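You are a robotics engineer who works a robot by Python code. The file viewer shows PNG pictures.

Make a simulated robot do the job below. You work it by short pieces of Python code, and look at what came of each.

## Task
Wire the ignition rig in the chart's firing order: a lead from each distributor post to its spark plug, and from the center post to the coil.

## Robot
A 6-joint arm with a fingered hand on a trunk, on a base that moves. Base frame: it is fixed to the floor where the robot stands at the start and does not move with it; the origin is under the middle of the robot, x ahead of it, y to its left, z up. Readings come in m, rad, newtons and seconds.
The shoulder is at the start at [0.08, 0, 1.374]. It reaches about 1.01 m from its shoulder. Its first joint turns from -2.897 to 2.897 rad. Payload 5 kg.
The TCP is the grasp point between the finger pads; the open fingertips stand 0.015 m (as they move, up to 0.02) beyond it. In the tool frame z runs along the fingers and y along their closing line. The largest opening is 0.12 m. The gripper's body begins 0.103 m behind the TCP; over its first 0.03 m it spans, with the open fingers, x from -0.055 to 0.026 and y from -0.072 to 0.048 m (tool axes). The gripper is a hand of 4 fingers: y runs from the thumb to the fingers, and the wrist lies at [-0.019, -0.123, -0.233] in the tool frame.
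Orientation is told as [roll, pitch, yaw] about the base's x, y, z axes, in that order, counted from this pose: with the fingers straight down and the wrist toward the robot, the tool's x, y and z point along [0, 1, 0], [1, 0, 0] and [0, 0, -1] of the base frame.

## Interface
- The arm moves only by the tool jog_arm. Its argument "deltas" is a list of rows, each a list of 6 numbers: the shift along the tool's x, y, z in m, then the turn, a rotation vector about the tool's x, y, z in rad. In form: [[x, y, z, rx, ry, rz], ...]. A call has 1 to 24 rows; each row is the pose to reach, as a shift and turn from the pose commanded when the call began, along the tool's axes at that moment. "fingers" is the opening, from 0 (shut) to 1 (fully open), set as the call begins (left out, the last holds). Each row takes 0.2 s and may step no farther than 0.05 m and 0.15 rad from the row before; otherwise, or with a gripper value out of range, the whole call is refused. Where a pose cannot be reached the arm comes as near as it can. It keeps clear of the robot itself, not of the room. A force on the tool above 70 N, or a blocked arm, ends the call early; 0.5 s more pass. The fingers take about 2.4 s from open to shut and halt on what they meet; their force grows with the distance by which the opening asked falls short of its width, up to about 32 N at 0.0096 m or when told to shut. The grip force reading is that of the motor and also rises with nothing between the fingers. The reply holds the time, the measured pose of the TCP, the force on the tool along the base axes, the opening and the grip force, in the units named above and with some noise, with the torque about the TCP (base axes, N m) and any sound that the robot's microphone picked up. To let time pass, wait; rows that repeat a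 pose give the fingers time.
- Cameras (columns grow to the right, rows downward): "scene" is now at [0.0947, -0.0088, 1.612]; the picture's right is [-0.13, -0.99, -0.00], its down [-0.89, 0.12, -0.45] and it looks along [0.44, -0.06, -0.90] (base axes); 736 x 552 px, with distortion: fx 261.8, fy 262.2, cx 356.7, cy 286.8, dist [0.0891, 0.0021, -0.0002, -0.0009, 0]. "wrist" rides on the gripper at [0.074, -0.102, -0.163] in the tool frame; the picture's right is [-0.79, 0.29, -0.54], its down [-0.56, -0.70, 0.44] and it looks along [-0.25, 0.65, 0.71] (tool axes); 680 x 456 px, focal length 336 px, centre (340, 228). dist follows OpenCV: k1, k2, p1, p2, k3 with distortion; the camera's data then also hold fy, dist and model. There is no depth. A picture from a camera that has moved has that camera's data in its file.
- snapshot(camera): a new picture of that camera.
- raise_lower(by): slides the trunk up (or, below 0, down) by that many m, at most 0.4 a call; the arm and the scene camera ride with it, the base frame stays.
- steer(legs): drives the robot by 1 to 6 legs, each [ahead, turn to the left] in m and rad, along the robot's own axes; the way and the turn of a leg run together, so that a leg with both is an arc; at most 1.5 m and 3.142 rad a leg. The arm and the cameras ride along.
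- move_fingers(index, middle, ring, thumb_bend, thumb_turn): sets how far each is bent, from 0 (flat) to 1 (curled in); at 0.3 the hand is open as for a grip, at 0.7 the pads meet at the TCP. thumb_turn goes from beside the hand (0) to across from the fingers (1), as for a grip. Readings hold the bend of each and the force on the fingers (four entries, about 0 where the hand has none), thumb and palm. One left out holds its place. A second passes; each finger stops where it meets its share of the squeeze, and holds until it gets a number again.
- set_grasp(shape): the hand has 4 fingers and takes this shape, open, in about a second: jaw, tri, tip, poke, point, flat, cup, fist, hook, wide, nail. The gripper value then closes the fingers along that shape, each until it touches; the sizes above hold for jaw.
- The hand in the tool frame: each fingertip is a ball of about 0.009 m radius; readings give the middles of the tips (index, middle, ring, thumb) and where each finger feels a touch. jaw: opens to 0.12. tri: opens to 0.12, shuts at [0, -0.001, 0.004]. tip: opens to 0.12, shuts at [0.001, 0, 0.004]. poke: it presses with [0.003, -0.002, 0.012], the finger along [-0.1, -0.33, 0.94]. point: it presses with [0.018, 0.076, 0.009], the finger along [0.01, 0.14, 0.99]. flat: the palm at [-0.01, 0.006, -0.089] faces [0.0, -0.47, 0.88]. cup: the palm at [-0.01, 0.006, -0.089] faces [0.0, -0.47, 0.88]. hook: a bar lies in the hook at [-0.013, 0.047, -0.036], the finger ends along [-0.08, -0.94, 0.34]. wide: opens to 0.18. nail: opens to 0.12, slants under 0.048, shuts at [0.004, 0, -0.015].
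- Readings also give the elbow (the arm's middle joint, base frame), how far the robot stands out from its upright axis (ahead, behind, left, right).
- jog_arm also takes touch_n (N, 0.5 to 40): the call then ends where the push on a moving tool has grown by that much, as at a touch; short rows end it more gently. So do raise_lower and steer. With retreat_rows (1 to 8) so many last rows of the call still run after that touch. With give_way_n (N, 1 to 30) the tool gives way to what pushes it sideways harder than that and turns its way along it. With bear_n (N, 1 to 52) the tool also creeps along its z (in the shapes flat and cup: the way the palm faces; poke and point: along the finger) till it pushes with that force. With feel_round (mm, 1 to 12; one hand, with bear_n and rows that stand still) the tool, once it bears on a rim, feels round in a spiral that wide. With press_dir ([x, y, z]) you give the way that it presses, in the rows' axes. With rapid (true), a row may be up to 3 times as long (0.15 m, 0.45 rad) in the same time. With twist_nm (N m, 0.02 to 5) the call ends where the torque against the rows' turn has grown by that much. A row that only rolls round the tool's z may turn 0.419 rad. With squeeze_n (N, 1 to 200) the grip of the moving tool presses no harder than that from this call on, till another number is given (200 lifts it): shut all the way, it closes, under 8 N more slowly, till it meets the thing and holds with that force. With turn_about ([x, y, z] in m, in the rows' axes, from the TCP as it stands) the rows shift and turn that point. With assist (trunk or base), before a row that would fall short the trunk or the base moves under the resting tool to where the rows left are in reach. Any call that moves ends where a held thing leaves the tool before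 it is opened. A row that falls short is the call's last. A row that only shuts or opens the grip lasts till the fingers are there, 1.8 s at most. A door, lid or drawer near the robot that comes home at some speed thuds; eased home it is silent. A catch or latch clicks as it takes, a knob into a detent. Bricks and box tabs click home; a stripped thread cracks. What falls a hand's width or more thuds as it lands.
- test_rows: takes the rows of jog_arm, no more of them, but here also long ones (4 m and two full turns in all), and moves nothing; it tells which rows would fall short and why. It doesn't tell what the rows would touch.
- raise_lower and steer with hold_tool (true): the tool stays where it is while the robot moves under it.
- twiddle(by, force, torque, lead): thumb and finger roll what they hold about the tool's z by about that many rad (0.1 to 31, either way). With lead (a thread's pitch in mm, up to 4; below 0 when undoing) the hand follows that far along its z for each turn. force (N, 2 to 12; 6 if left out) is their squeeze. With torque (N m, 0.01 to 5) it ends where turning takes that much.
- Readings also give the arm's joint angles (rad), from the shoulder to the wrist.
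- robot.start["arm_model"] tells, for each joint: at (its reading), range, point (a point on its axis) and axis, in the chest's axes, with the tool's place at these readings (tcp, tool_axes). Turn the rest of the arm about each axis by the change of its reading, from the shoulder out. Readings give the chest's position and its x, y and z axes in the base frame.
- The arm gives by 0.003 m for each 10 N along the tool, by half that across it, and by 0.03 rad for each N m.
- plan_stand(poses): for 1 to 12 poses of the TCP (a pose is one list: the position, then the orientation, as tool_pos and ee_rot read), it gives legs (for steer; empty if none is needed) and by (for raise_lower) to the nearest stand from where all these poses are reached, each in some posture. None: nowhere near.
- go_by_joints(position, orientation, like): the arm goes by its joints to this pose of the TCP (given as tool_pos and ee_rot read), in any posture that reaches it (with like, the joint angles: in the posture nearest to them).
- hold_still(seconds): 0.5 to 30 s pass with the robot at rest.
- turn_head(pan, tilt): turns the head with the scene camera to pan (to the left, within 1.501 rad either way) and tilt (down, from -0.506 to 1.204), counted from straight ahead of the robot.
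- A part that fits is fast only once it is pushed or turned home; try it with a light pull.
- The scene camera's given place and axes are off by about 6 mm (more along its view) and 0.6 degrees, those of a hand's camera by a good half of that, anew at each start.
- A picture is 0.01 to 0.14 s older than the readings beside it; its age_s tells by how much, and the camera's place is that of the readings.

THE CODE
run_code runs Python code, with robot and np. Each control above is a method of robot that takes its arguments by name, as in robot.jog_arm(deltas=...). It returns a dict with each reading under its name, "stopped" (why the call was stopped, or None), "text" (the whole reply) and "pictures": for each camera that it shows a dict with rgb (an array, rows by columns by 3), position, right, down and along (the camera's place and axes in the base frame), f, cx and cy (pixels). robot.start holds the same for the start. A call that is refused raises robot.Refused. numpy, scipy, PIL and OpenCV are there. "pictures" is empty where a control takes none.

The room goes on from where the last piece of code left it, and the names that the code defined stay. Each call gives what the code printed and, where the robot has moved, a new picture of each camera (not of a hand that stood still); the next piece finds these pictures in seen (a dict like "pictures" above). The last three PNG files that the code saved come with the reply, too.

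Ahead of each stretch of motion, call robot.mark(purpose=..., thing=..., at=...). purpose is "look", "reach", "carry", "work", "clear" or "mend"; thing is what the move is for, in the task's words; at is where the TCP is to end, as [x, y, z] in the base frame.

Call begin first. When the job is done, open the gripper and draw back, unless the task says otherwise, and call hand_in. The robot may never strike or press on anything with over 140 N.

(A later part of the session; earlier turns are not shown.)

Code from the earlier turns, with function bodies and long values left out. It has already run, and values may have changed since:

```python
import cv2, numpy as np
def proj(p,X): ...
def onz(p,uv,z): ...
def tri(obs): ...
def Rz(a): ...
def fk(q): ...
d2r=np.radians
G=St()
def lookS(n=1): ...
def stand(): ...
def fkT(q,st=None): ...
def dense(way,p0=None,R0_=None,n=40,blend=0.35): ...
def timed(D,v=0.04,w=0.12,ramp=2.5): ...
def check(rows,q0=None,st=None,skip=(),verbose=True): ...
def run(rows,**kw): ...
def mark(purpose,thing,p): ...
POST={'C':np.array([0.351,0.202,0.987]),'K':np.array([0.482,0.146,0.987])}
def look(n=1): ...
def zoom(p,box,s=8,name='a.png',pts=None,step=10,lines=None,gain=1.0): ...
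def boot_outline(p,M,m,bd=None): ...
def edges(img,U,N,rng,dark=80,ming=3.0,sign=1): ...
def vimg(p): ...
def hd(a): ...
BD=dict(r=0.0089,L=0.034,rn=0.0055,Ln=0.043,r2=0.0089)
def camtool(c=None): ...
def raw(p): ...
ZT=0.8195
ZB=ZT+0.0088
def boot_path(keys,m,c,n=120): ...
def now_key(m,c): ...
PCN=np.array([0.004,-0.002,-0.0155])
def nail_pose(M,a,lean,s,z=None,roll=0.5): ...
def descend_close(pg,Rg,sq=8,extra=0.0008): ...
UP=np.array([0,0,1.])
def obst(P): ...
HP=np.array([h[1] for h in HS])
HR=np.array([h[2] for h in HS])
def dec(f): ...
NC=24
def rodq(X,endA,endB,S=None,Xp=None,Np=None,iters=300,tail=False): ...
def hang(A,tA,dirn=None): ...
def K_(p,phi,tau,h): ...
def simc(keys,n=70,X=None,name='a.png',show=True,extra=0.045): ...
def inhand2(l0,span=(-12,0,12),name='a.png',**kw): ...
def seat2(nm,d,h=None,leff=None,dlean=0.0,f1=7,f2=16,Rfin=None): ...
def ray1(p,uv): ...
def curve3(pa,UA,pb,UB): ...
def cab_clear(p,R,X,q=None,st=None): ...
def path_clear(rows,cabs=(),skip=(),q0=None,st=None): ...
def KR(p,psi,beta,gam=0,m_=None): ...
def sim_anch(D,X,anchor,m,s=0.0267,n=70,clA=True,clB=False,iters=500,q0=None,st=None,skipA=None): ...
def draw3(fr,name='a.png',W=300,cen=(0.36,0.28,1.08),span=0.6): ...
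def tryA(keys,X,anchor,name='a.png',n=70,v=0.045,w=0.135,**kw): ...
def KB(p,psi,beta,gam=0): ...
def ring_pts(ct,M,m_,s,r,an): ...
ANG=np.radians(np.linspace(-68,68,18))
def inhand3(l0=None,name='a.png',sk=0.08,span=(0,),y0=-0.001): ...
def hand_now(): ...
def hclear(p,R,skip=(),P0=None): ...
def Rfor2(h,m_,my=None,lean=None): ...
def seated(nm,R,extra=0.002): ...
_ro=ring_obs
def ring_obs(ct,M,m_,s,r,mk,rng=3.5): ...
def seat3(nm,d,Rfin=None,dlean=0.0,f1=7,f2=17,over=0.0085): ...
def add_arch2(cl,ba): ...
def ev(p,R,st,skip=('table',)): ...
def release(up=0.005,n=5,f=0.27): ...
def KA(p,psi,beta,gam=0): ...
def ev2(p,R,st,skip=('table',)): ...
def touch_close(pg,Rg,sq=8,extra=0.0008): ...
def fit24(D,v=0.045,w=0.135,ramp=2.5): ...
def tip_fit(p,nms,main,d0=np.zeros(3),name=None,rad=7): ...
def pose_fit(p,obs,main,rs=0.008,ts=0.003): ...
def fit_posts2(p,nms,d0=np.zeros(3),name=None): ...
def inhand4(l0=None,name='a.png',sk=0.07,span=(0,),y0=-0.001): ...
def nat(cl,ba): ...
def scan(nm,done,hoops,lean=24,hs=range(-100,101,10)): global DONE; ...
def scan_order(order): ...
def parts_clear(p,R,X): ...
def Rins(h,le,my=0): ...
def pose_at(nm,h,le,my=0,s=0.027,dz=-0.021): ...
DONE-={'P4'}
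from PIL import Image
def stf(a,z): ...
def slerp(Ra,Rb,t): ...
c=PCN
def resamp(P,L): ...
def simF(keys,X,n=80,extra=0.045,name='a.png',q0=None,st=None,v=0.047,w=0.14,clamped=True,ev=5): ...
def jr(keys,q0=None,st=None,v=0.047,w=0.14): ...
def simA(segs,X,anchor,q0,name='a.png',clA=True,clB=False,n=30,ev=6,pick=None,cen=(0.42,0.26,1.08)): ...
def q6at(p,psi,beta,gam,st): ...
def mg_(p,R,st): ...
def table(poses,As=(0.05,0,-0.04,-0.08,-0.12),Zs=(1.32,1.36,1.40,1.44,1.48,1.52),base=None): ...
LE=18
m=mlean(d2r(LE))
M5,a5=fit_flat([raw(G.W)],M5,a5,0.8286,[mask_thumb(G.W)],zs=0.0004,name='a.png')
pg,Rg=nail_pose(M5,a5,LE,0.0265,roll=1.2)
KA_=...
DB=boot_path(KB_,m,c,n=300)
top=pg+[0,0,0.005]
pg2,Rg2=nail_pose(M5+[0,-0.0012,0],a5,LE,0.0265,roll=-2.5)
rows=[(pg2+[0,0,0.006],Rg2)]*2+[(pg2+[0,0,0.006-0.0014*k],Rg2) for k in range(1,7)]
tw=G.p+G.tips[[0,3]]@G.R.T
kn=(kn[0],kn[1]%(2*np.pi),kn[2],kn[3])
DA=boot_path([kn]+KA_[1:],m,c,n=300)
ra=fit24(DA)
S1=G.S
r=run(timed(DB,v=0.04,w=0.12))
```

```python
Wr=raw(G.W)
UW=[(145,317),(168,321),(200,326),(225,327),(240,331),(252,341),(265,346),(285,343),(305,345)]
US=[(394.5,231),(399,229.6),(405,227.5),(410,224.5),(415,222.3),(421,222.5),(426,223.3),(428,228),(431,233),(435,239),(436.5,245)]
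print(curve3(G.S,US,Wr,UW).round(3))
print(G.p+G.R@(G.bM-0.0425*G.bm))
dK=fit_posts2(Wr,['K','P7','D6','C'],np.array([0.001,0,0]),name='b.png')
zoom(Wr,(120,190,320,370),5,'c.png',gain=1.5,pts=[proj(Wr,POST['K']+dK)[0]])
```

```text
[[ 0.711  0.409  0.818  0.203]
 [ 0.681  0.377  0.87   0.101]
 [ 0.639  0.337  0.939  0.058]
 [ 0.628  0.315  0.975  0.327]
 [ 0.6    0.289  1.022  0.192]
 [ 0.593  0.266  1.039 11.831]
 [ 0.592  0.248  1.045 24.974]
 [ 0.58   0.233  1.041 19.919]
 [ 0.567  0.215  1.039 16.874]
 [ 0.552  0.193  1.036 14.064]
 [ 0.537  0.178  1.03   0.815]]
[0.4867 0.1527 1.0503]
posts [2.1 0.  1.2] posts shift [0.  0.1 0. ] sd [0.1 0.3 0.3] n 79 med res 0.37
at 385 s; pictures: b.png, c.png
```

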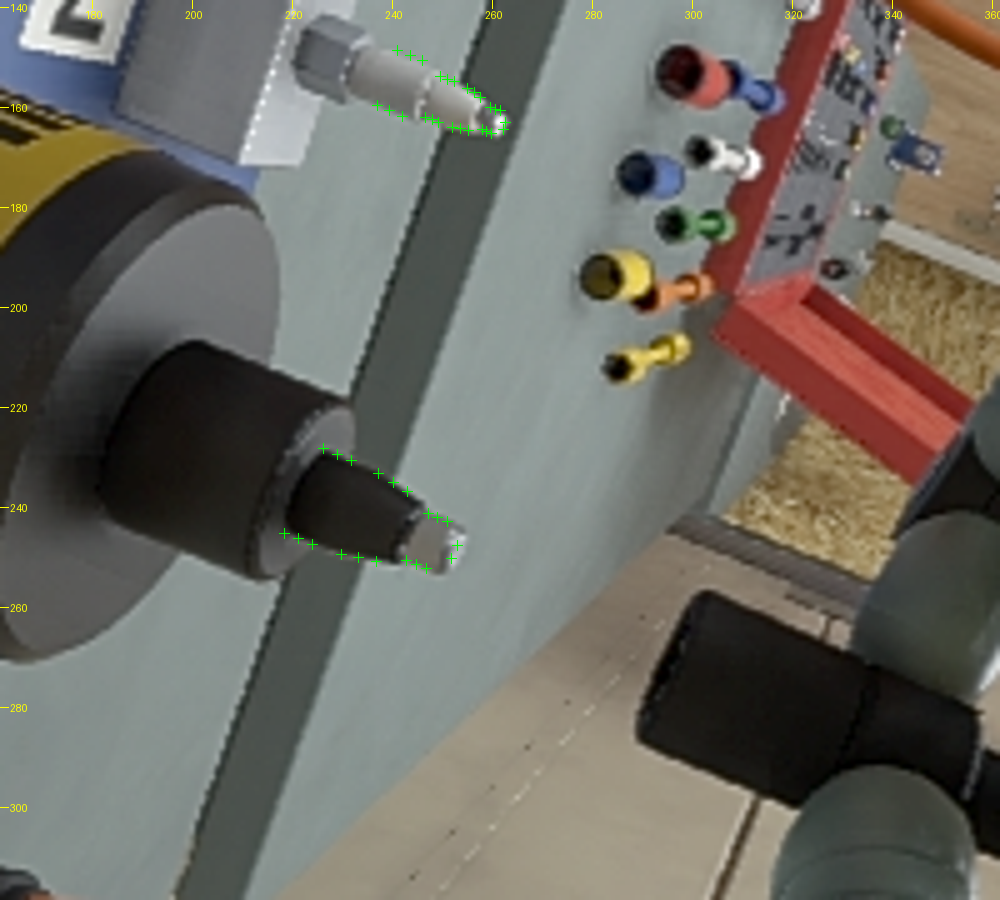

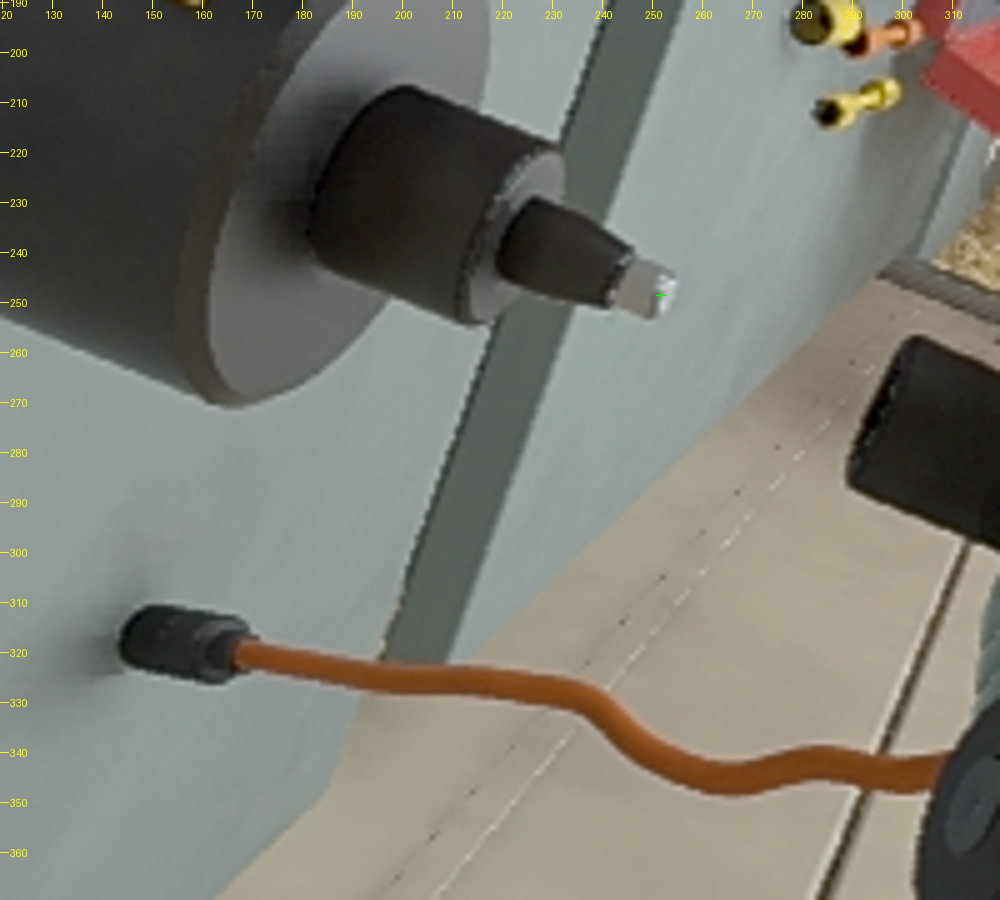

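```python
G.ih=np.array([d2r(12),0,0.028,0,0,0.0088])
inhand3(12,name='a.png')
for h in (32,36,40):
  for le in (14,17,20):
        R=Rfor2(h,G.bm,-2,le); p,_=seated('K',R)
        print(h,le,'tilt %.1f'%np.degrees(np.arccos(-(R@G.bm)[2])),hclear(p,R,skip=('K',)),ev2(p,R,stand(),skip=('K',)))
```

```text
in hand: lean 14.9 m_y -1.1 s 0.0279 off -0.0005 y -0.0005 r 0.0089 rings 0.0210 0.0330 sd [1.3 0.9] n 33 [13, 0] rms 0.36 M [ 0.031  -0.0042 -0.0092]
32 14 tilt 1.3 [(0.014, 'idx', 'D5'), (0.03, 'idx', 'D4')] q2 0.30 q3 1.35 q6 -1.44 q7 -2.86 c (0.014, 'idx', 'D5') ar [-0.008, 0.074, 0.026]
32 17 tilt 2.3 [(0.0141, 'idx', 'D5'), (0.03, 'idx', 'D4')] q2 0.31 q3 1.37 q6 -1.45 q7 -2.80 c (0.014, 'idx', 'D5') ar [-0.006, 0.073, 0.024]
32 20 tilt 5.2 [(0.0143, 'idx', 'D5'), (0.0301, 'idx', 'D4')] q2 0.32 q3 1.38 q6 -1.46 q7 -2.74 c (0.014, 'idx', 'D5') ar [-0.004, 0.073, 0.024]
36 14 tilt 1.3 [(0.0182, 'idx', 'D5'), (0.03, 'idx', 'coil')] q2 0.34 q3 1.28 q6 -1.51 q7 -2.90 c (0.018, 'idx', 'D5') ar [0.003, 0.076, 0.03]
36 17 tilt 2.3 [(0.0183, 'idx', 'D5'), (0.0304, 'idx', 'coil')] q2 0.35 q3 1.30 q6 -1.52 q7 -2.84 c (0.018, 'idx', 'D5') ar [0.004, 0.076, 0.028]
36 20 tilt 5.2 [(0.0184, 'idx', 'D5'), (0.0307, 'idx', 'coil')] q2 0.36 q3 1.32 q6 -1.53 q7 -2.78 c (0.018, 'idx', 'D5') ar [0.006, 0.075, 0.028]
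40 14 tilt 1.3 [(0.0223, 'idx', 'D5'), (0.03, 'idx', 'coil')] q2 0.39 q3 1.21 q6 -1.58 q7 -2.94 c (0.022, 'idx', 'D5') ar [0.013, 0.079, 0.034]
40 17 tilt 2.3 [(0.0224, 'idx', 'D5'), (0.0304, 'idx', 'coil')] q2 0.40 q3 1.23 q6 -1.59 q7 -2.88 c (0.022, 'idx', 'D5') ar [0.015, 0.078, 0.033]
40 20 tilt 5.2 [(0.0225, 'idx', 'D5'), (0.0307, 'idx', 'coil')] q2 0.40 q3 1.25 q6 -1.60 q7 -2.82 c (0.022, 'idx', 'D5') ar [0.017, 0.078, 0.032]
at 385 s; pictures: a.png
```

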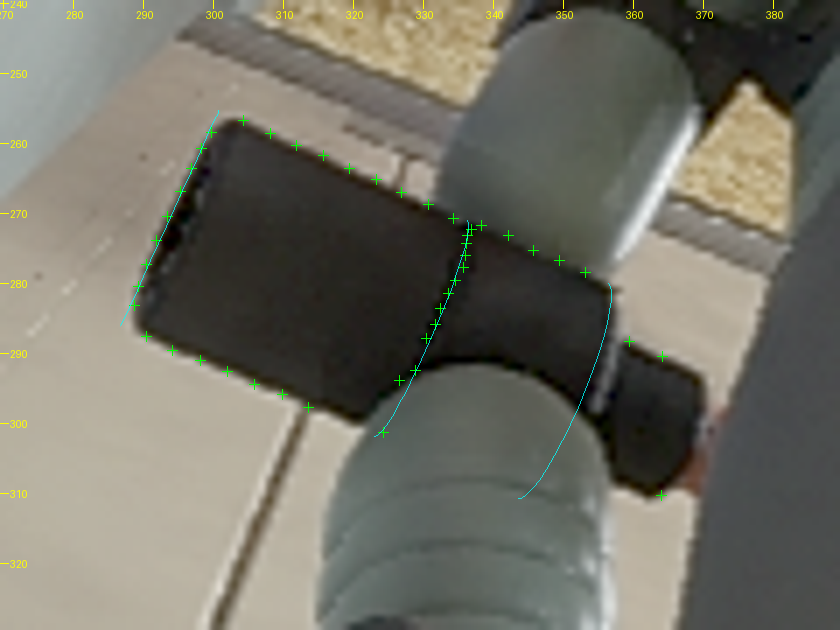

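```python
print(dec(inhand4)[:1800])
ct=camtool(); ct['rgb']=G.W['rgb']
M0=G.bM.copy(); pc0=G.bM-G.bm*G.ih[2]
ims=[]
for le in (6,10,14):
    # keep mouth and pinch on their image rays, pinch depth fixed
    rayM=(M0-ct['position']); rayM/=np.linalg.norm(rayM)
    ts=np.linspace(-0.015,0.015,301); Ms=M0+ts[:,None]*rayM; ms=(Ms-pc0); ms/=np.linalg.norm(ms,axis=1)[:,None]
    i=np.abs(np.degrees(np.arctan2(ms[:,2],ms[:,0]))-le).argmin(); Mi,mi=Ms[i],ms[i]
    print(le,Mi.round(4),np.degrees(np.arcsin(mi[1])).round(1))
    L=[proj(ct,ring_pts(ct,Mi,mi,s_,0.0088,np.linspace(-3.15,3.15,60))) for s_ in (0,)]+[proj(ct,ring_pts(ct,Mi,mi,0.0195,0.0088,np.linspace(-1.5,1.5,30)))]
    ims.append(zoom(ct,(280,248,345,308),7,None,lines=L,gain=2.6))
ims.append(zoom(ct,(280,248,345,308),7,None,gain=2.6))
sh_=Image.new('RGB',(ims[0].width*2,ims[0].height*2))
for i,im in enumerate(ims): sh_.paste(im,((i%2)*im.width,(i//2)*im.height))
sh_.save('a.png')
```

```text
(l0,name,sk,span,y0) BEFORE_WITH; contextlib.redirect_stdout(io.StringIO()); if NOT_NONE l0 goto 144; if FALSE (len(span)>1) goto 248; L144:; if NOT_NONE l0 goto 236; goto 238; L236:; L238:; None(np.degrees(G.ih[0])); L248:; M0=inhand(name=None)#0; m0=#1; inhand2(None); L286:; p=G.W; tips=p['tips']; ct=camtool(); ct['rgb']=p['rgb']; ti=tips[0]; th=tips[3]; mid=(((ti+th)/2)+np.array([0,y0,0])); mid[0]=((0.5*mid[0])+0.00185); s0=G.ih[2]; pc0=(M0-(m0*s0)); pose=fn{(x) mm=np.array([(np.cos(x[0])*np.cos(x[1])),np.sin(x[1]),(np.sin(x[0])*np.cos(x[1]))]); n=np.array([-np.sin(x[0]),0,np.cos(x[0])]); return [(((mid+np.array([0,x[4],0]))+(n*x[3]))+(mm*x[2])),mm]}; tu=proj(ct,th)[0]; mk=fn{(U) return (((np.linalg.norm((U-tu),axis=1)>25)&(U[[:,0]]<(tu[0]+28)))&!((U[[:,1]]>tu[1])&(U[[:,0]]>(tu[0]-24))))}; f=fn{(x) yield dict(BD,r=x[5],r2=x[5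],rn=(x[5]*0.61)); return boot_outline(*[ct]+*pose(x),**)}; img=vimg(ct); ray_=(M0-ct['position']); ray_=(ray_/=np.linalg.norm(ray_)); ax=np.cross(m0,ray_); ax=(ax/=np.linalg.norm(ax)); sols=[]; sig=np.array([0.5,sk,0.006,0.003,0.0006,0.00015,0.0006]); L872:; da=next((-9, 0, 9)); m_=(rv((ax*d2r(da)))@m0); x=np.r_[[np.arctan2(m_[2],m_[0]),np.arcsin(m_[1]),s0,0,0,0.0088,0.0202]]; d_=(pc0-mid); x[3]=(d_@np.array([-np.sin(x[0]),0,np.cos(x[0])])); x[4]=d_[1]; x[2]=(x[2]+=(d_@m_)); x0=x.copy(); x0[0]=np.arctan2(m0[2],m0[0]); x0[1]=-0.06; x0[2]=s0; STORE_SLICE; L1416:; rng=next((3.5, 2.5, 2)); U=f(x)#0; N=#1; E=edges(img,U,N,min(rng,2.5),80)#0; ok=#1; ok=(ok&=mk(U)); yield x[6]; yield x[5]; yield mk; yield rng; Er=_ro(*[ct]+*pose(x),**)#0; Nr=#1; okr=#2; res=fn{(y) yield y[6]; yield y[5]; yield ANG; return np.r_[[(((f(y)[0]-E)*N).sum(1)[ok]/0.4),(((proj(ct,ring_pts(*[ct]+*pose(y),**))-Er)*Nr).sum(1)[okr]/0.4),((y-x0)/sig)]]}; s=least_squares(res,x,loss=
6 [ 0.0321 -0.0069 -0.0135] -6.4
10 [ 0.0316 -0.0057 -0.0116] -4.0
14 [ 0.0311 -0.0045 -0.0097] -1.6
at 385 s; pictures: a.png
```

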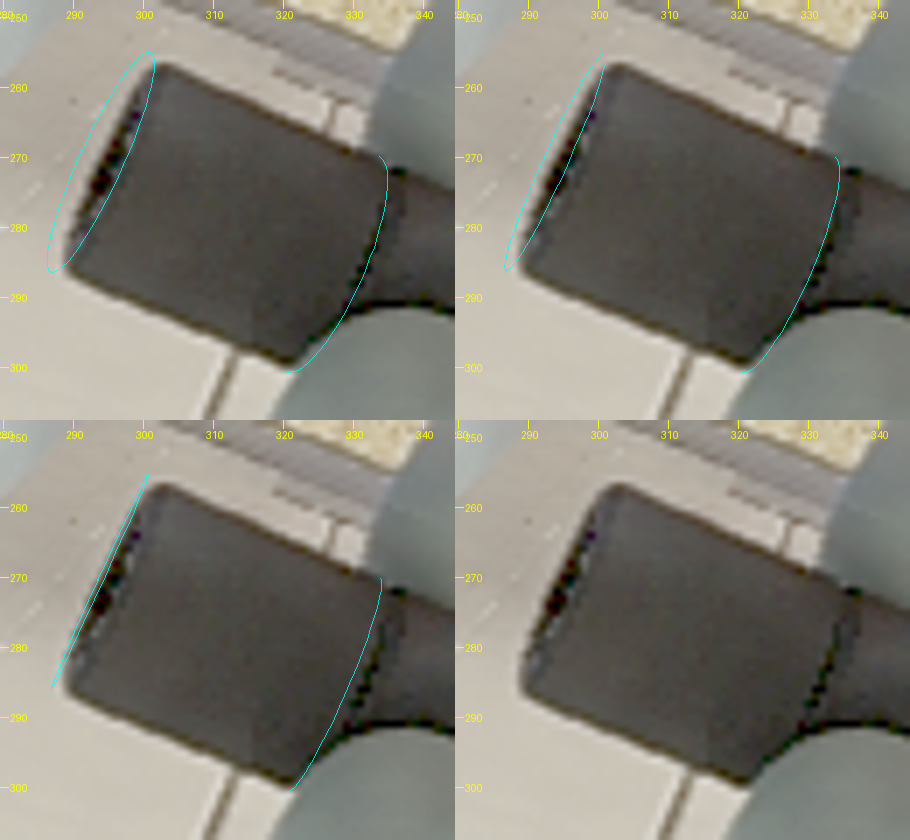

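```python
print(dec(inhand4)[1750:]); print(dec(_ro)); print(BD, ANG)
```

```text
/0.4),((y-x0)/sig)]]}; s=least_squares(res,x,loss='cauchy',x_scale=sig); x=s.x; goto 1416; L1678:; sols.append([(s.cost-(0.8*(ok.sum()+okr.sum()))),x,np.r_[[E[ok],Er[okr]]],ok.sum(),okr.sum()]); goto 872; L1932:; sols.sort(key=fn{(z) return z[0]}); _=sols[0]#0; x=#1; pts=#2; n1=#3; n2=#4; M=pose(x)#0; m_=#1; G.bM=M; G.bm=m_; G.ih=np.r_[[x[0],0,x[2],x[3],0,x[5]]]; L2326:; z=next(sols); yield [round(z[0],1),np.degrees(z[1][:2]).round(0).tolist()]; goto 2326; L2478:; print(('in hand: lean %.1f m_y %.1f s %.4f off %.4f y %.4f r %.4f ring %.4f'%[np.degrees(x[0]),np.degrees(x[1])]+*x[2:]),'n',n1,n2,'M',M.round(4),[]); if FALSE name goto 2680; L2554:; s_=next([0,x[6]]); yield proj(ct,ring_pts(ct,M,m_,s_,x[5],np.linspace(-1.5,1.5,20))); goto 2554; L2664:; zoom(ct,(270, 240, 390, 330),7,name,pts=pts,lines=[],gain=1.8); L2680:; return [M,m_]; PUSH_EXC_INFO; WITH_EXCEPT_START; if TRUE 3 goto 2706
(ct,M,m_,s,r,mk,rng) img=gaussian_filter(ct['rgb'].astype(float).mean(2),0.6); P=ring_pts(ct,M,m_,s,r,ANG); U=proj(ct,P); N=(proj(ct,(P-(m_*0.0001)))-U); N=(N/=np.linalg.norm(N,axis=1)[[:,None]]); ts=np.arange((-rng-2.5),(rng+2.51),0.25); X=(U[[:,None]]+(ts[[None,:,None]]*N[[:,None]])); I=map_coordinates(img,[X[(Ellipsis, 1)],X[(Ellipsis, 0)]],order=3,mode='nearest'); g=np.full(I.shape,-9.0); g[[:,10:-10]]=(((I[[:,20:]]+I[[:,:-20]])/2)-I[[:,10:-10]]); j=g.argmax(1); ii=np.arange(len(U)); jj=np.clip((j[[:,None]]+np.arange(-3,4)),0,(len(ts)-1)); w=(np.maximum(g[[ii[[:,None]],jj]],0)**3); off=((w*ts[jj]).sum(1)/(w.sum(1)+1e-09)); ok=(((g[[ii,j]]>2.0)&(I.max(1)<75))&(np.abs(off)<(rng-0.3))); return [(U+(off[[:,None]]*N)),N,ok]
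{'r': 0.0088, 'L': 0.033, 'rn': 0.0054, 'Ln': 0.0425, 'r2': 0.0088} [-1.1868 -1.0472 -0.9076 -0.7679 -0.6283 -0.4887 -0.3491 -0.2094 -0.0698  0.0698  0.2094  0.3491  0.4887  0.6283  0.7679  0.9076  1.0472  1.1868]
at 385 s; pictures: none, as the robot has not moved
```

```python
from scipy.optimize import least_squares
import io, contextlib
def inhand5(l0,my0=-3,name='a.png',RING=0.0198,das=(-16,-8,0,8,16),p=None,sk=0.1):
    p=p or G.W; tips=p['tips']; ct=camtool(); ct['rgb']=p['rgb']; th=tips[3]
    mid=(tips[0]+th)/2+[0,-0.001,0]; mid[0]=0.5*mid[0]+0.00185
    def pose(x):
        mm=np.array([np.cos(x[0])*np.cos(x[1]),np.sin(x[1]),np.sin(x[0])*np.cos(x[1])]); n=np.array([-np.sin(x[0]),0,np.cos(x[0])])
        return mid+[0,x[4],0]+n*x[3]+mm*x[2],mm
    tu=proj(ct,th)[0]
    mk=lambda U:(np.linalg.norm(U-tu,axis=1)>25)&(U[:,0]<tu[0]+28)&~((U[:,1]>tu[1])&(U[:,0]>tu[0]-24))
    f=lambda x:boot_outline(ct,*pose(x),dict(BD,r=x[5],r2=x[5],rn=x[5]*0.61))
    img=vimg(ct); sols=[]
    sig=np.array([0.5,sk,0.006,0.002,0.0006,0.00012,0.00015])
    for l_ in (l0-10,l0,l0+10):
      for y_ in (my0-6,my0,my0+6):
        x=np.array([d2r(l_),d2r(y_),G.ih[2],-0.0015,0,0.00885,RING]); x0=x.copy(); x0[0]=d2r(l0); x0[1]=d2r(my0)
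        for rng in (6,3.5,2.5,2):
            U,N=f(x); E,ok=edges(img,U,N,rng,80); ok=ok&mk(U)
            Er,Nr,okr=_ro(ct,*pose(x),x[6],x[5],mk,max(rng,3)); okr=okr&mk(Er)
            def res(y): return np.r_[((f(y)[0]-E)*N).sum(1)[ok]/0.4,((proj(ct,ring_pts(ct,*pose(y),y[6],y[5],ANG))-Er)*Nr).sum(1)[okr]/0.4,(y-x0)/sig]
            s=least_squares(res,x,loss='cauchy',x_scale=sig); x=s.x
        sols.append((s.cost-0.8*(ok.sum()+okr.sum()),x,np.r_[E[ok],Er[okr]],ok.sum(),okr.sum()))
    sols.sort(key=lambda z:z[0]); _,x,pts,n1,n2=sols[0]
    M,m_=pose(x); G.bM=M; G.bm=m_; G.ih=np.r_[x[0],0,x[2],x[3],0,x[5]]
    print('in hand: lean %.1f m_y %.1f s %.4f off %.4f y %.4f r %.4f ring %.4f'%(np.degrees(x[0]),np.degrees(x[1]),*x[2:]),'n',n1,n2,'M',M.round(4),[(round(float(z[0]),1),np.degrees(z[1][:2]).round(0).tolist()) for z in sols[:6]])
    if name: zoom(ct,(275,240,380,320),7,name,pts=pts,lines=[proj(ct,ring_pts(ct,M,m_,0,x[5],np.linspace(-3.15,3.15,50))),proj(ct,ring_pts(ct,M,m_,x[6],x[5],np.linspace(-1.5,1.5,20)))],gain=2.2)
    return M,m_
inhand5(12)
```

```text
in hand: lean 10.5 m_y -3.9 s 0.0275 off -0.0000 y -0.0001 r 0.0089 ring 0.0198 n 33 10 M [ 0.0308 -0.0052 -0.0109] [(-27.6, [11.0, -4.0]), (-27.5, [11.0, -4.0]), (-27.5, [10.0, -4.0]), (-27.5, [11.0, -4.0]), (-27.5, [10.0, -4.0]), (-27.4, [10.0, -4.0])]
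at 385 s; pictures: a.png
```

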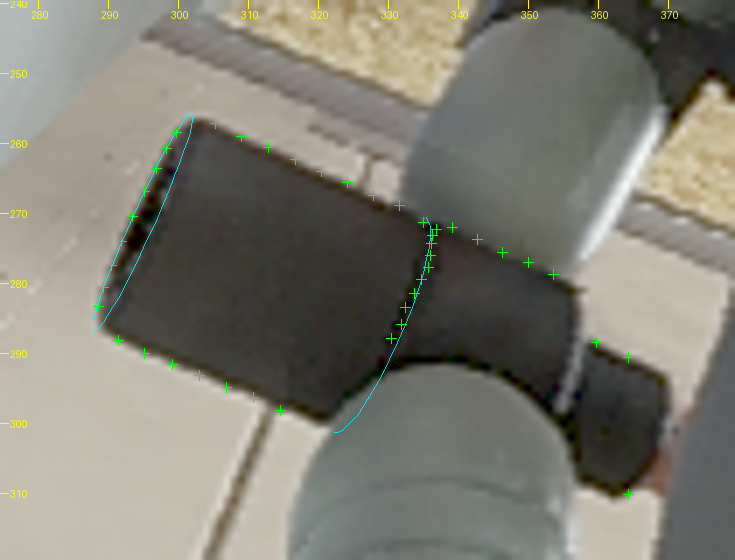

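```python
Rf=Rfor2(38,G.bm,-4,16.5); p,_=seated('K',Rf); print(ev2(p,Rf,stand(),skip=('K',)))
ok=seat3('K',dK,Rf,dlean=-1.0)
print(ok)
look(1); zoom(G.W,(220,190,420,340),5,'a.png',gain=1.5)
```

```text
q2 0.37 q3 1.25 q6 -1.55 q7 -2.85 c (0.02, 'idx', 'D5') ar [0.01, 0.077, 0.031]
mouth-post [ 0.0003 -0.0061  0.0269] tilt 6.9 turn 6.8
t 387.4 p [0.4935 0.1653 0.9962] F [2.3 0.3 4.7] w 0.0095 grip 29.6 stop None {'touch': [[0.0049, 0.007, -0.0146], None, None, [0.0053, -0.0096, -0.0151]]}
pinch rel [-0.0008 -0.0009 -0.0124] F [2.3 0.3 4.7]
t 389.3 p [0.4923 0.1656 0.9889] F [ 0.6  0.1 17. ] w 0.0096 grip 30.3 stop None {'touch': [[0.0051, 0.0067, -0.0149], None, None, [0.004, -0.0086, -0.0148]], 'heard': 'snap'}
pinch rel [-0.0021 -0.0006 -0.0197] snap [26.7, 0.0, 0.0, 0.0, 29.9, 0.1]
True
at 389 s; pictures: scene, wrist, a.png
```

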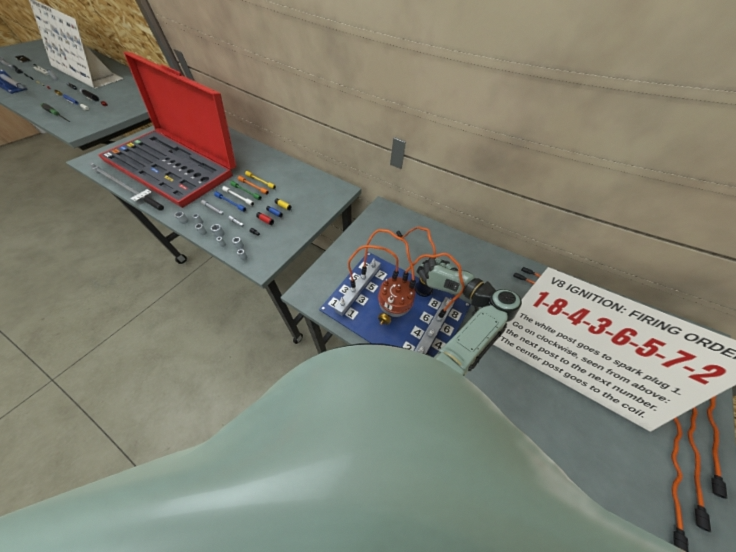

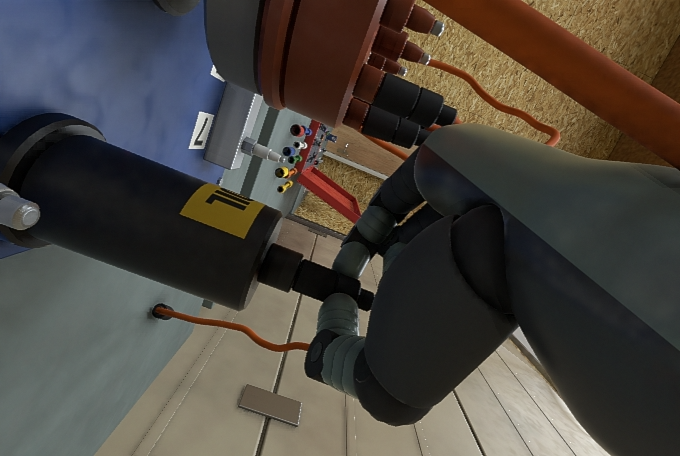

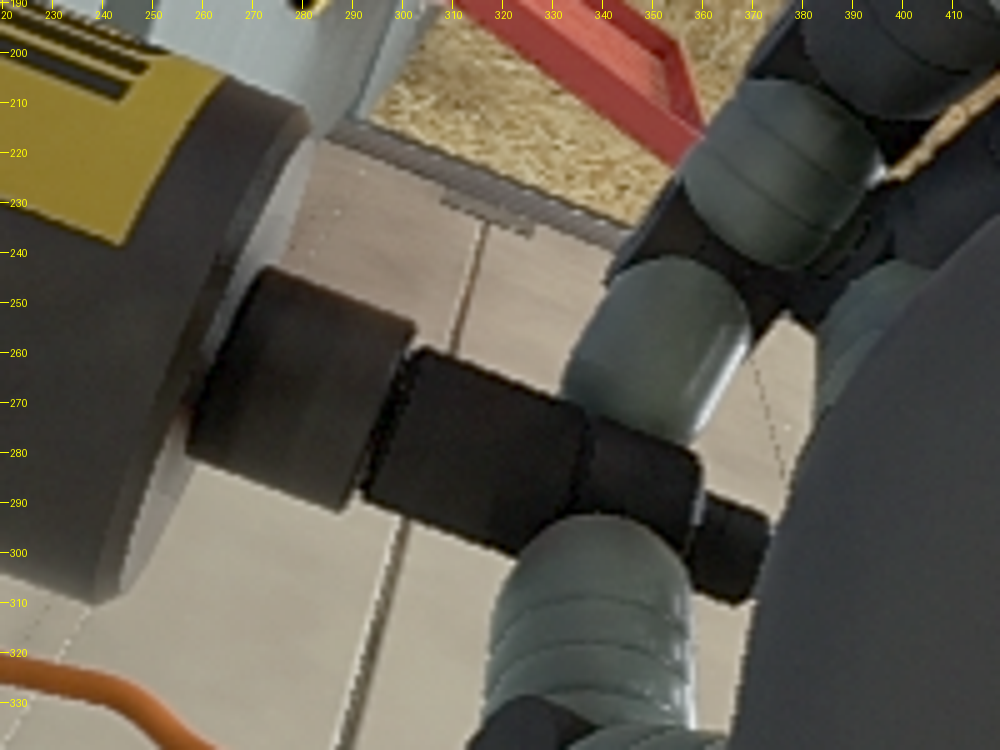

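```python
mark('clear','fourth lead on the coil',G.p+[-0.02,-0.02,0.03])
r=release(up=0.007,n=4,f=0.27); DONE.add('K')
look(2); lookS(3); Wr=raw(G.W)
zoom(G.S,(370,205,450,265),12,'b.png',gain=1.3); zoom(Wr,(120,270,220,350),9,'c.png',gain=1.8); zoom(G.W,(220,190,420,340),4,'a.png',gain=1.5)
```

```text
t 390.6 p [0.4911 0.1672 0.9866] F [-0.6 -0.1 -0.5] w 0.0347 grip 0.0 stop None {}
at 391 s; pictures: scene, wrist, b.png, c.png, a.png
```

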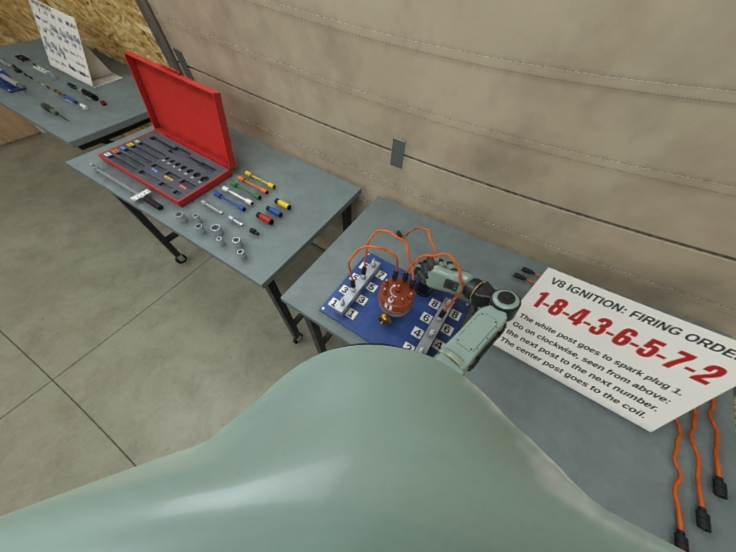

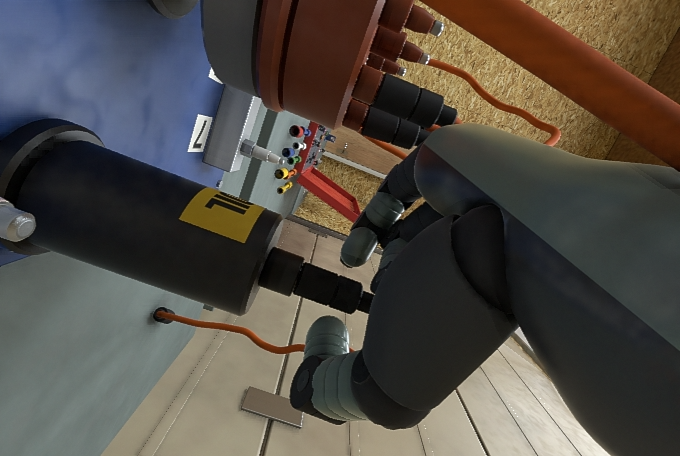

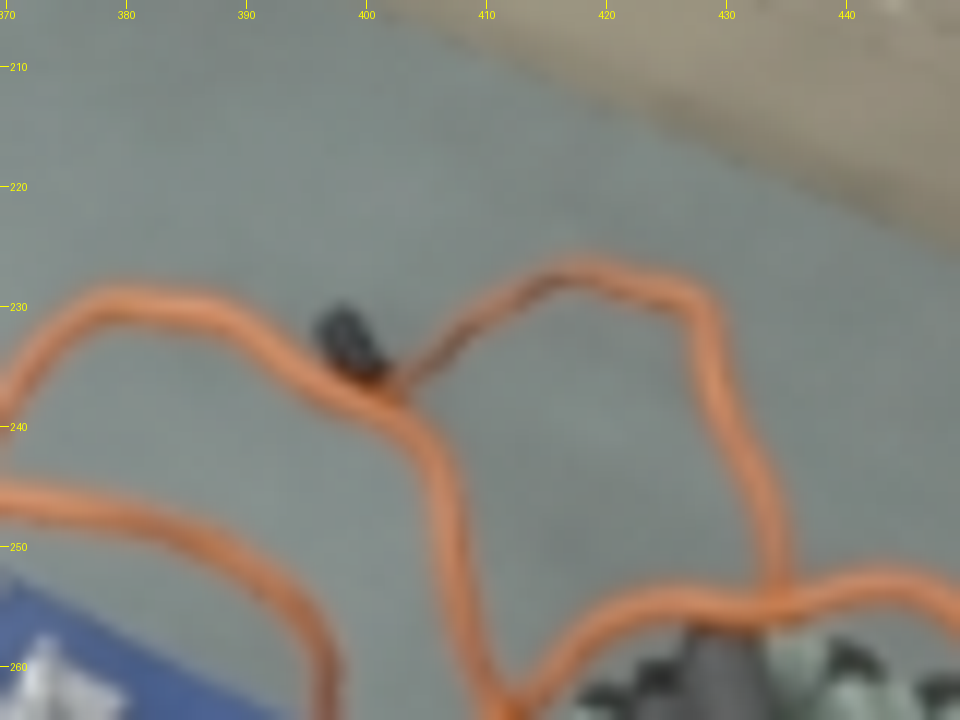

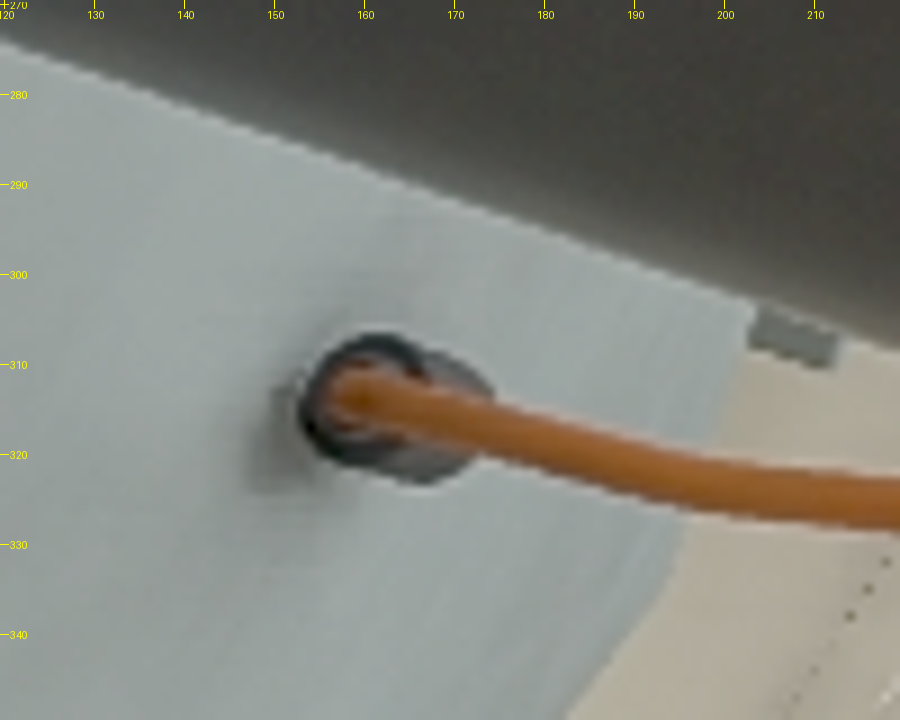

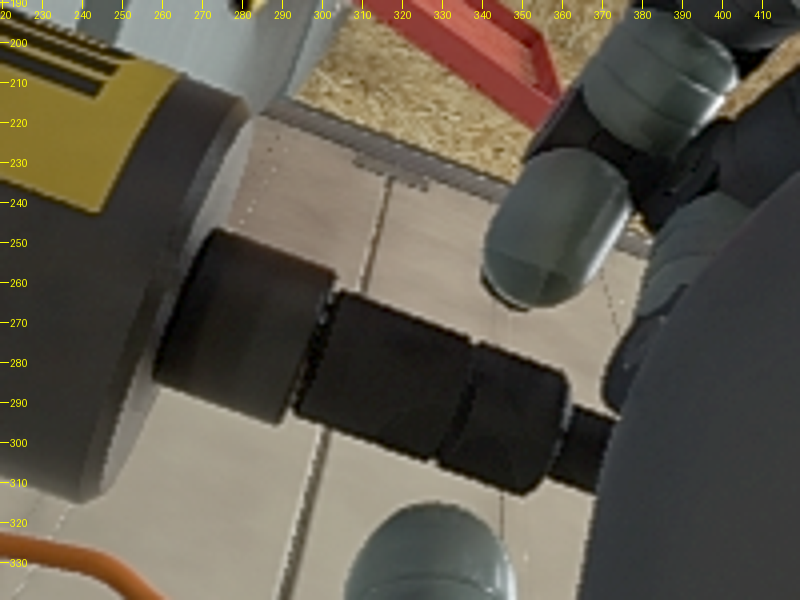

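```python
print('wrist',onz(Wr,(159.3,313.7),0.8265).round(4),onz(Wr,(166.5,315.8),0.8283).round(4))
print('scene',onz(G.S,(401.8,237),0.8265).round(4),onz(G.S,(397.2,231),0.8283).round(4))
print('tri',tri([(G.S,(401.8,237)),(Wr,(159.3,313.7))]),tri([(G.S,(397.2,231)),(Wr,(166.5,315.8))]))
print('scene err',[(onz(G.S,uv,POST[k][2])-POST[k]).round(4) for k,uv in (('P7',(373.2,258.5)),)])
UW=[(159,313.7),(180,318),(200,325),(220,326),(240,329),(255,339),(270,349),(285,350),(303,348)]
US=[(403,237),(406,234.5),(409,231.5),(413,229),(417,227.5),(422,228.3),(427,229.5),(429,237),(432,244),(434,252)]
C3=curve3(G.S,US,Wr,UW); print(C3.round(3))
```

```text
wrist [0.6791 0.3645 0.8265] [0.694  0.3862 0.8283]
scene [0.6901 0.3609 0.8265] [0.7088 0.3953 0.8283]
tri (array([0.6807, 0.3602, 0.8301]), [0.0047, 0.0047]) (array([0.7051, 0.3964, 0.8268]), [0.004, 0.004])
scene err [array([0.0096, 0.003 , 0.    ])]
[[ 0.662  0.345  0.86   0.065]
 [ 0.647  0.329  0.897  0.137]
 [ 0.632  0.314  0.936  0.059]
 [ 0.628  0.3    0.96   0.216]
 [ 0.606  0.279  0.998  2.045]
 [ 0.606  0.261  1.004 16.648]
 [ 0.605  0.242  1.009 31.867]
 [ 0.584  0.221  1.002 24.276]
 [ 0.565  0.199  0.996 20.627]
 [ 0.544  0.179  0.987  8.848]]
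at 391 s; pictures: none, as the robot has not moved
```

```python
Mt=np.array([0.7035,0.396,ZB]); at=d2r(57)
def lying(anchor,Mt,at,clamped=True,up=0.12):
    A=POST[anchor]+[0,0,0.023]; B=Mt-0.0425*hd(at); B[2]=0.826
    t_=np.linspace(0,1,NC+1)[:,None]; e=(A-B); e[2]=0; e/=np.linalg.norm(e)
    X=(1-t_)**3*A+3*t_*(1-t_)**2*(A+[0,0,up])+3*t_*t_*(1-t_)*(B+e*0.08+[0,0,0.08])+t_**3*B
    return rodq(X,[A,UP if clamped else None],[B,None],iters=3000)[0]
XK=lying('K',Mt,at); print(XK[::3].round(3))
def open_hand(op=0.033):
    P=HP.copy(); d=(op-0.010)/2
    P[:10]+=np.outer(np.linspace(1,0,10),[0.001,d,0.002]); P[10:20]+=np.outer(np.linspace(1,0,10),[0,-d,0.001]); return P
HO=open_hand()
def sim_pick(X,anchor,Mt,at,D,n=25,clamped=True):
    A=POST[anchor]+[0,0,0.023]
    Xf=np.r_[X,[X[-1]+0.02125*hd(at)+[0,0,0.001],X[-1]+0.0425*hd(at)+[0,0,0.002]]]
    N=None; out=[]
    Xf,N,_,_=rodq(Xf,[A,UP if clamped else None],None,Xp=Xf.copy(),Np=np.r_[np.zeros(NC),300,300,300],tail=True,iters=1500)
    for i in np.linspace(0,len(D)-1,n).astype(int):
        p,R=D[i]; S=np.c_[p+HO@R.T,HR]
        Xp=Xf
        Xf,N,_,_=rodq(Xf,[A,UP if clamped else None],None,S=S,Xp=Xp,Np=N,tail=True,iters=800)
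        out.append((Xf,S,p,R))
    return out
for le,yaw in ((-10,0),(0,0),(10,0),(10,10),(10,-10),(18,10)):
    p,R=nail_pose(Mt,at,le,0.0265,roll=1.2); pin=p+R@PCN; R=Rz(d2r(yaw))@R; p=pin-R@PCN
    D=[(p+[0,0,z],R) for z in np.linspace(0.09,0,50)]
    o=sim_pick(XK,'K',Mt,at,D); X0,X1=o[0][0],o[-1][0]
    d=R.T@(X1[NC-2]-X1[NC]); d/=np.linalg.norm(d); b=X1[-1]-X1[NC]
    print(le,yaw,'start',(X0[NC]-XK[-1]).round(3),'neck moved',(X1[NC]-X0[NC]).round(4),'boot hd %.0f'%np.degrees(np.arctan2(b[1],b[0])),'cable dir in tool',d.round(2))
```

```text
[[0.481 0.154 1.003]
 [0.502 0.175 1.038]
 [0.535 0.21  1.033]
 [0.564 0.24  1.007]
 [0.589 0.266 0.973]
 [0.612 0.29  0.937]
 [0.635 0.313 0.9  ]
 [0.658 0.337 0.863]
 [0.68  0.36  0.826]]
-10 0 start [-0.015 -0.015  0.045] neck moved [-0.0056  0.0045 -0.0006] boot hd -37 cable dir in tool [-0.63 -0.1  -0.77]
0 0 start [-0.015 -0.015  0.045] neck moved [-0.0066  0.0053 -0.0008] boot hd -37 cable dir in tool [-0.48 -0.09 -0.87]
10 0 start [-0.015 -0.015  0.045] neck moved [-0.0327  0.0094 -0.0166] boot hd -16 cable dir in tool [-0.26 -0.07 -0.96]
10 10 start [-0.015 -0.015  0.045] neck moved [ 0.0105 -0.0314 -0.0159] boot hd 108 cable dir in tool [-0.21 -0.21 -0.95]
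10 -10 start [-0.015 -0.015  0.045] neck moved [-0.0313  0.0079 -0.0147] boot hd -14 cable dir in tool [-0.26  0.02 -0.96]
18 10 start [-0.015 -0.015  0.045] neck moved [ 0.0049 -0.04   -0.026 ] boot hd 97 cable dir in tool [-0.05 -0.18 -0.98]
at 391 s; pictures: none, as the robot has not moved
```

```python
print({k:v for k,v in G.r.items() if k not in('pictures','text','fingertips')})
for le in (-15,-8,0,8):
    p,R=nail_pose(Mt,at,le,0.0265,roll=1.2)
    for a_,z in ((0.18,1.45),(0.18,1.41),(0.22,1.45),(0.22,1.48),(0.26,1.45),(0.26,1.49)):
        print(le,a_,z,ev2(p,R,stf(a_,z)))
```

```text
{'stopped': None, 't': 390.6, 'tool_pos': [0.4428, 0.2703, 0.9866], 'ee_rot': [-1.279, -0.071, 2.434], 'wrist_force': [-0.6, -0.2, -0.5], 'mean force': [-0.08, -0.55, 0.54], 'ft_torque': [0.01, -0.01, 0.03], 'gripper_width': 0.0347, 'grasp_force': 0.0, 'shape': 'nail', 'bend': [0.7, 0.95, 0.98, 0.48, 1.0], 'finger forces': [0.1, 0.0, 0.1, 0.0, 0.1, 0.0], 'joint angles': [0.717, 0.374, 0.0, 1.251, 1.382, -1.55, -2.848], 'elbow': [0.0593, 0.0197, 1.0847], "joints allow a turn about the tool's z of": [2.443, -0.349], 'trunk travel left (down, up)': [-0.728, 0.112], 'robot x, y, heading': [-0.1855, -0.0293, 0.723], 'stands out': [0.677, 0.296, 0.338, 0.407], 'chest position': [-0.1868, -0.033, 1.4501], 'chest axes': [[0.7517, 0.6595, -0.0002], [-0.6595, 0.7517, 0.0001], [0.0002, 0.0001, 1.0]], 'head pan, tilt': [0.098, 1.0]}
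-15 0.18 1.45 -
-15 0.18 1.41 -
-15 0.22 1.45 q2 0.74 q3 0.57 q6 -1.29 q7 1.21 c (0.087, 'fore', 'D3') ar [0.098, -0.011, -0.005]
-15 0.22 1.48 -
-15 0.26 1.45 q2 0.55 q3 0.91 q6 -1.41 q7 1.11 c (0.05, 'fore', 'D3') ar [0.073, -0.037, -0.044]
-15 0.26 1.49 q2 0.61 q3 0.69 q6 -1.28 q7 1.22 c (0.089, 'fore', 'D3') ar [0.099, -0.009, -0.004]
-8 0.18 1.45 -
-8 0.18 1.41 q2 0.75 q3 0.67 q6 -1.27 q7 1.18 c (0.051, 'fore', 'D3') ar [0.076, -0.047, -0.028]
-8 0.22 1.45 q2 0.62 q3 0.81 q6 -1.27 q7 1.18 c (0.051, 'fore', 'D3') ar [0.076, -0.047, -0.028]
-8 0.22 1.48 q2 0.66 q3 0.62 q6 -1.17 q7 1.27 c (0.083, 'fore', 'D3') ar [0.097, -0.014, -0.003]
-8 0.26 1.45 q2 0.47 q3 1.06 q6 -1.36 q7 1.12 c (0.028, 'fore', 'D3') ar [0.065, -0.03, -0.027]
-8 0.26 1.49 q2 0.50 q3 0.88 q6 -1.24 q7 1.21 c (0.059, 'fore', 'D3') ar [0.081, -0.04, -0.024]
0 0.18 1.45 q2 0.68 q3 0.69 q6 -1.11 q7 1.27 c (0.056, 'fore', 'D3') ar [0.078, -0.021, -0.032]
0 0.18 1.41 q2 0.64 q3 0.89 q6 -1.24 q7 1.17 c (0.021, 'fore', 'D3') ar [0.061, -0.016, -0.029]
0 0.22 1.45 q2 0.52 q3 0.98 q6 -1.21 q7 1.19 c (0.027, 'fore', 'D3') ar [0.064, -0.019, -0.035]
0 0.22 1.48 q2 0.54 q3 0.84 q6 -1.12 q7 1.25 c (0.052, 'fore', 'D3') ar [0.076, -0.023, -0.036]
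0 0.26 1.45 q2 0.39 q3 1.18 q6 -1.28 q7 1.14 c (0.012, 'fore', 'D3') ar [0.058, -0.009, -0.02]
0 0.26 1.49 q2 0.41 q3 1.03 q6 -1.17 q7 1.22 c (0.039, 'fore', 'D3') ar [0.069, -0.024, -0.044]
8 0.18 1.45 q2 0.57 q3 0.87 q6 -1.05 q7 1.26 c (0.027, 'fore', 'D3') ar [0.062, -0.039, -0.031]
8 0.18 1.41 q2 0.54 q3 1.03 q6 -1.17 q7 1.19 c (0.006, 'fore', 'D3') ar [0.051, -0.017, -0.003]
8 0.22 1.45 q2 0.43 q3 1.10 q6 -1.13 q7 1.21 c (0.012, 'fore', 'D3') ar [0.055, -0.023, -0.012]
8 0.22 1.48 q2 0.45 q3 0.97 q6 -1.04 q7 1.27 c (0.029, 'fore', 'D3') ar [0.063, -0.04, -0.032]
8 0.26 1.45 q2 0.32 q3 1.28 q6 -1.18 q7 1.17 c (0.004, 'fore', 'D3') ar [0.051, -0.014, -0.001]
8 0.26 1.49 q2 0.33 q3 1.13 q6 -1.07 q7 1.24 c (0.023, 'fore', 'D3') ar [0.06, -0.033, -0.025]
at 391 s; pictures: none, as the robot has not moved
```

```python
print(dec(fk)); import time
t0=time.time()
for _ in range(200): fkT(G.q)
print((time.time()-t0)/200)
t0=time.time(); obst(np.random.rand(2000,3)); print(time.time()-t0)
print(fkT(G.q)[2].round(3)); print(robot.start['arm_model'])
```

```text
(q) R=np.eye(3); t=np.zeros(3); pts=[]; axs=[]; L116:; i=next(range(6)); pts.append(((R@PT[i])+t)); axs.append((R@AX[i])); Ri=rv((AX[i]*(q[i]-Q0[i]))); t=((R@(PT[i]-(Ri@PT[i])))+t); R=(R@Ri); goto 116; L368:; return [((R@TCP0)+t),(R@RT0),np.array(pts),np.array(axs)]
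0.00022301554679870605
0.015809297561645508
[[-0.12   0.047  1.555]
 [-0.119  0.047  1.45 ]
 [ 0.061  0.007  1.085]
 [ 0.169 -0.016  1.053]
 [ 0.395 -0.066  1.065]
 [ 0.411  0.001  1.052]]
{'at': [1.32331, 1.06657, 0.0, 1.23046, 0.69831, -2.00434, -0.92537], 'range': [[-2.86234, 2.86234], [-1.15192, 2.16421], [0.0, 0.0], [0.03491, 2.56563], [-2.86234, 2.86234], [-2.00713, 2.00713], [-3.00197, 3.00197]], 'point': [[0.0799, 0.0004, 0.1051], [0.0799, 0.0003, 0.0001], [0.1061, -0.1034, -0.0589], [0.1718, -0.3634, -0.1626], [0.198, -0.4672, -0.1193], [0.2404, -0.6347, 0.0342], [0.2825, -0.6347, -0.0217]], 'axis': [[0.0001, -0.0002, -1.0], [-0.9695, -0.2449, 0.0], [0.0, 0.0, 0.0], [-0.9695, -0.2449, 0.0], [0.1831, -0.7247, 0.6643], [-0.638, -0.6017, -0.4805], [0.6018, -0.0003, -0.7986]], 'slides': [False, False, False, False, False, False, False], 'tcp': [0.3633, -0.6153, -0.1988], 'tool_axes': [[0.0001, 1.0, -0.0004], [1.0, -0.0001, 0.0], [0.0, -0.0004, -1.0]]}
at 391 s; pictures: none, as the robot has not moved
```

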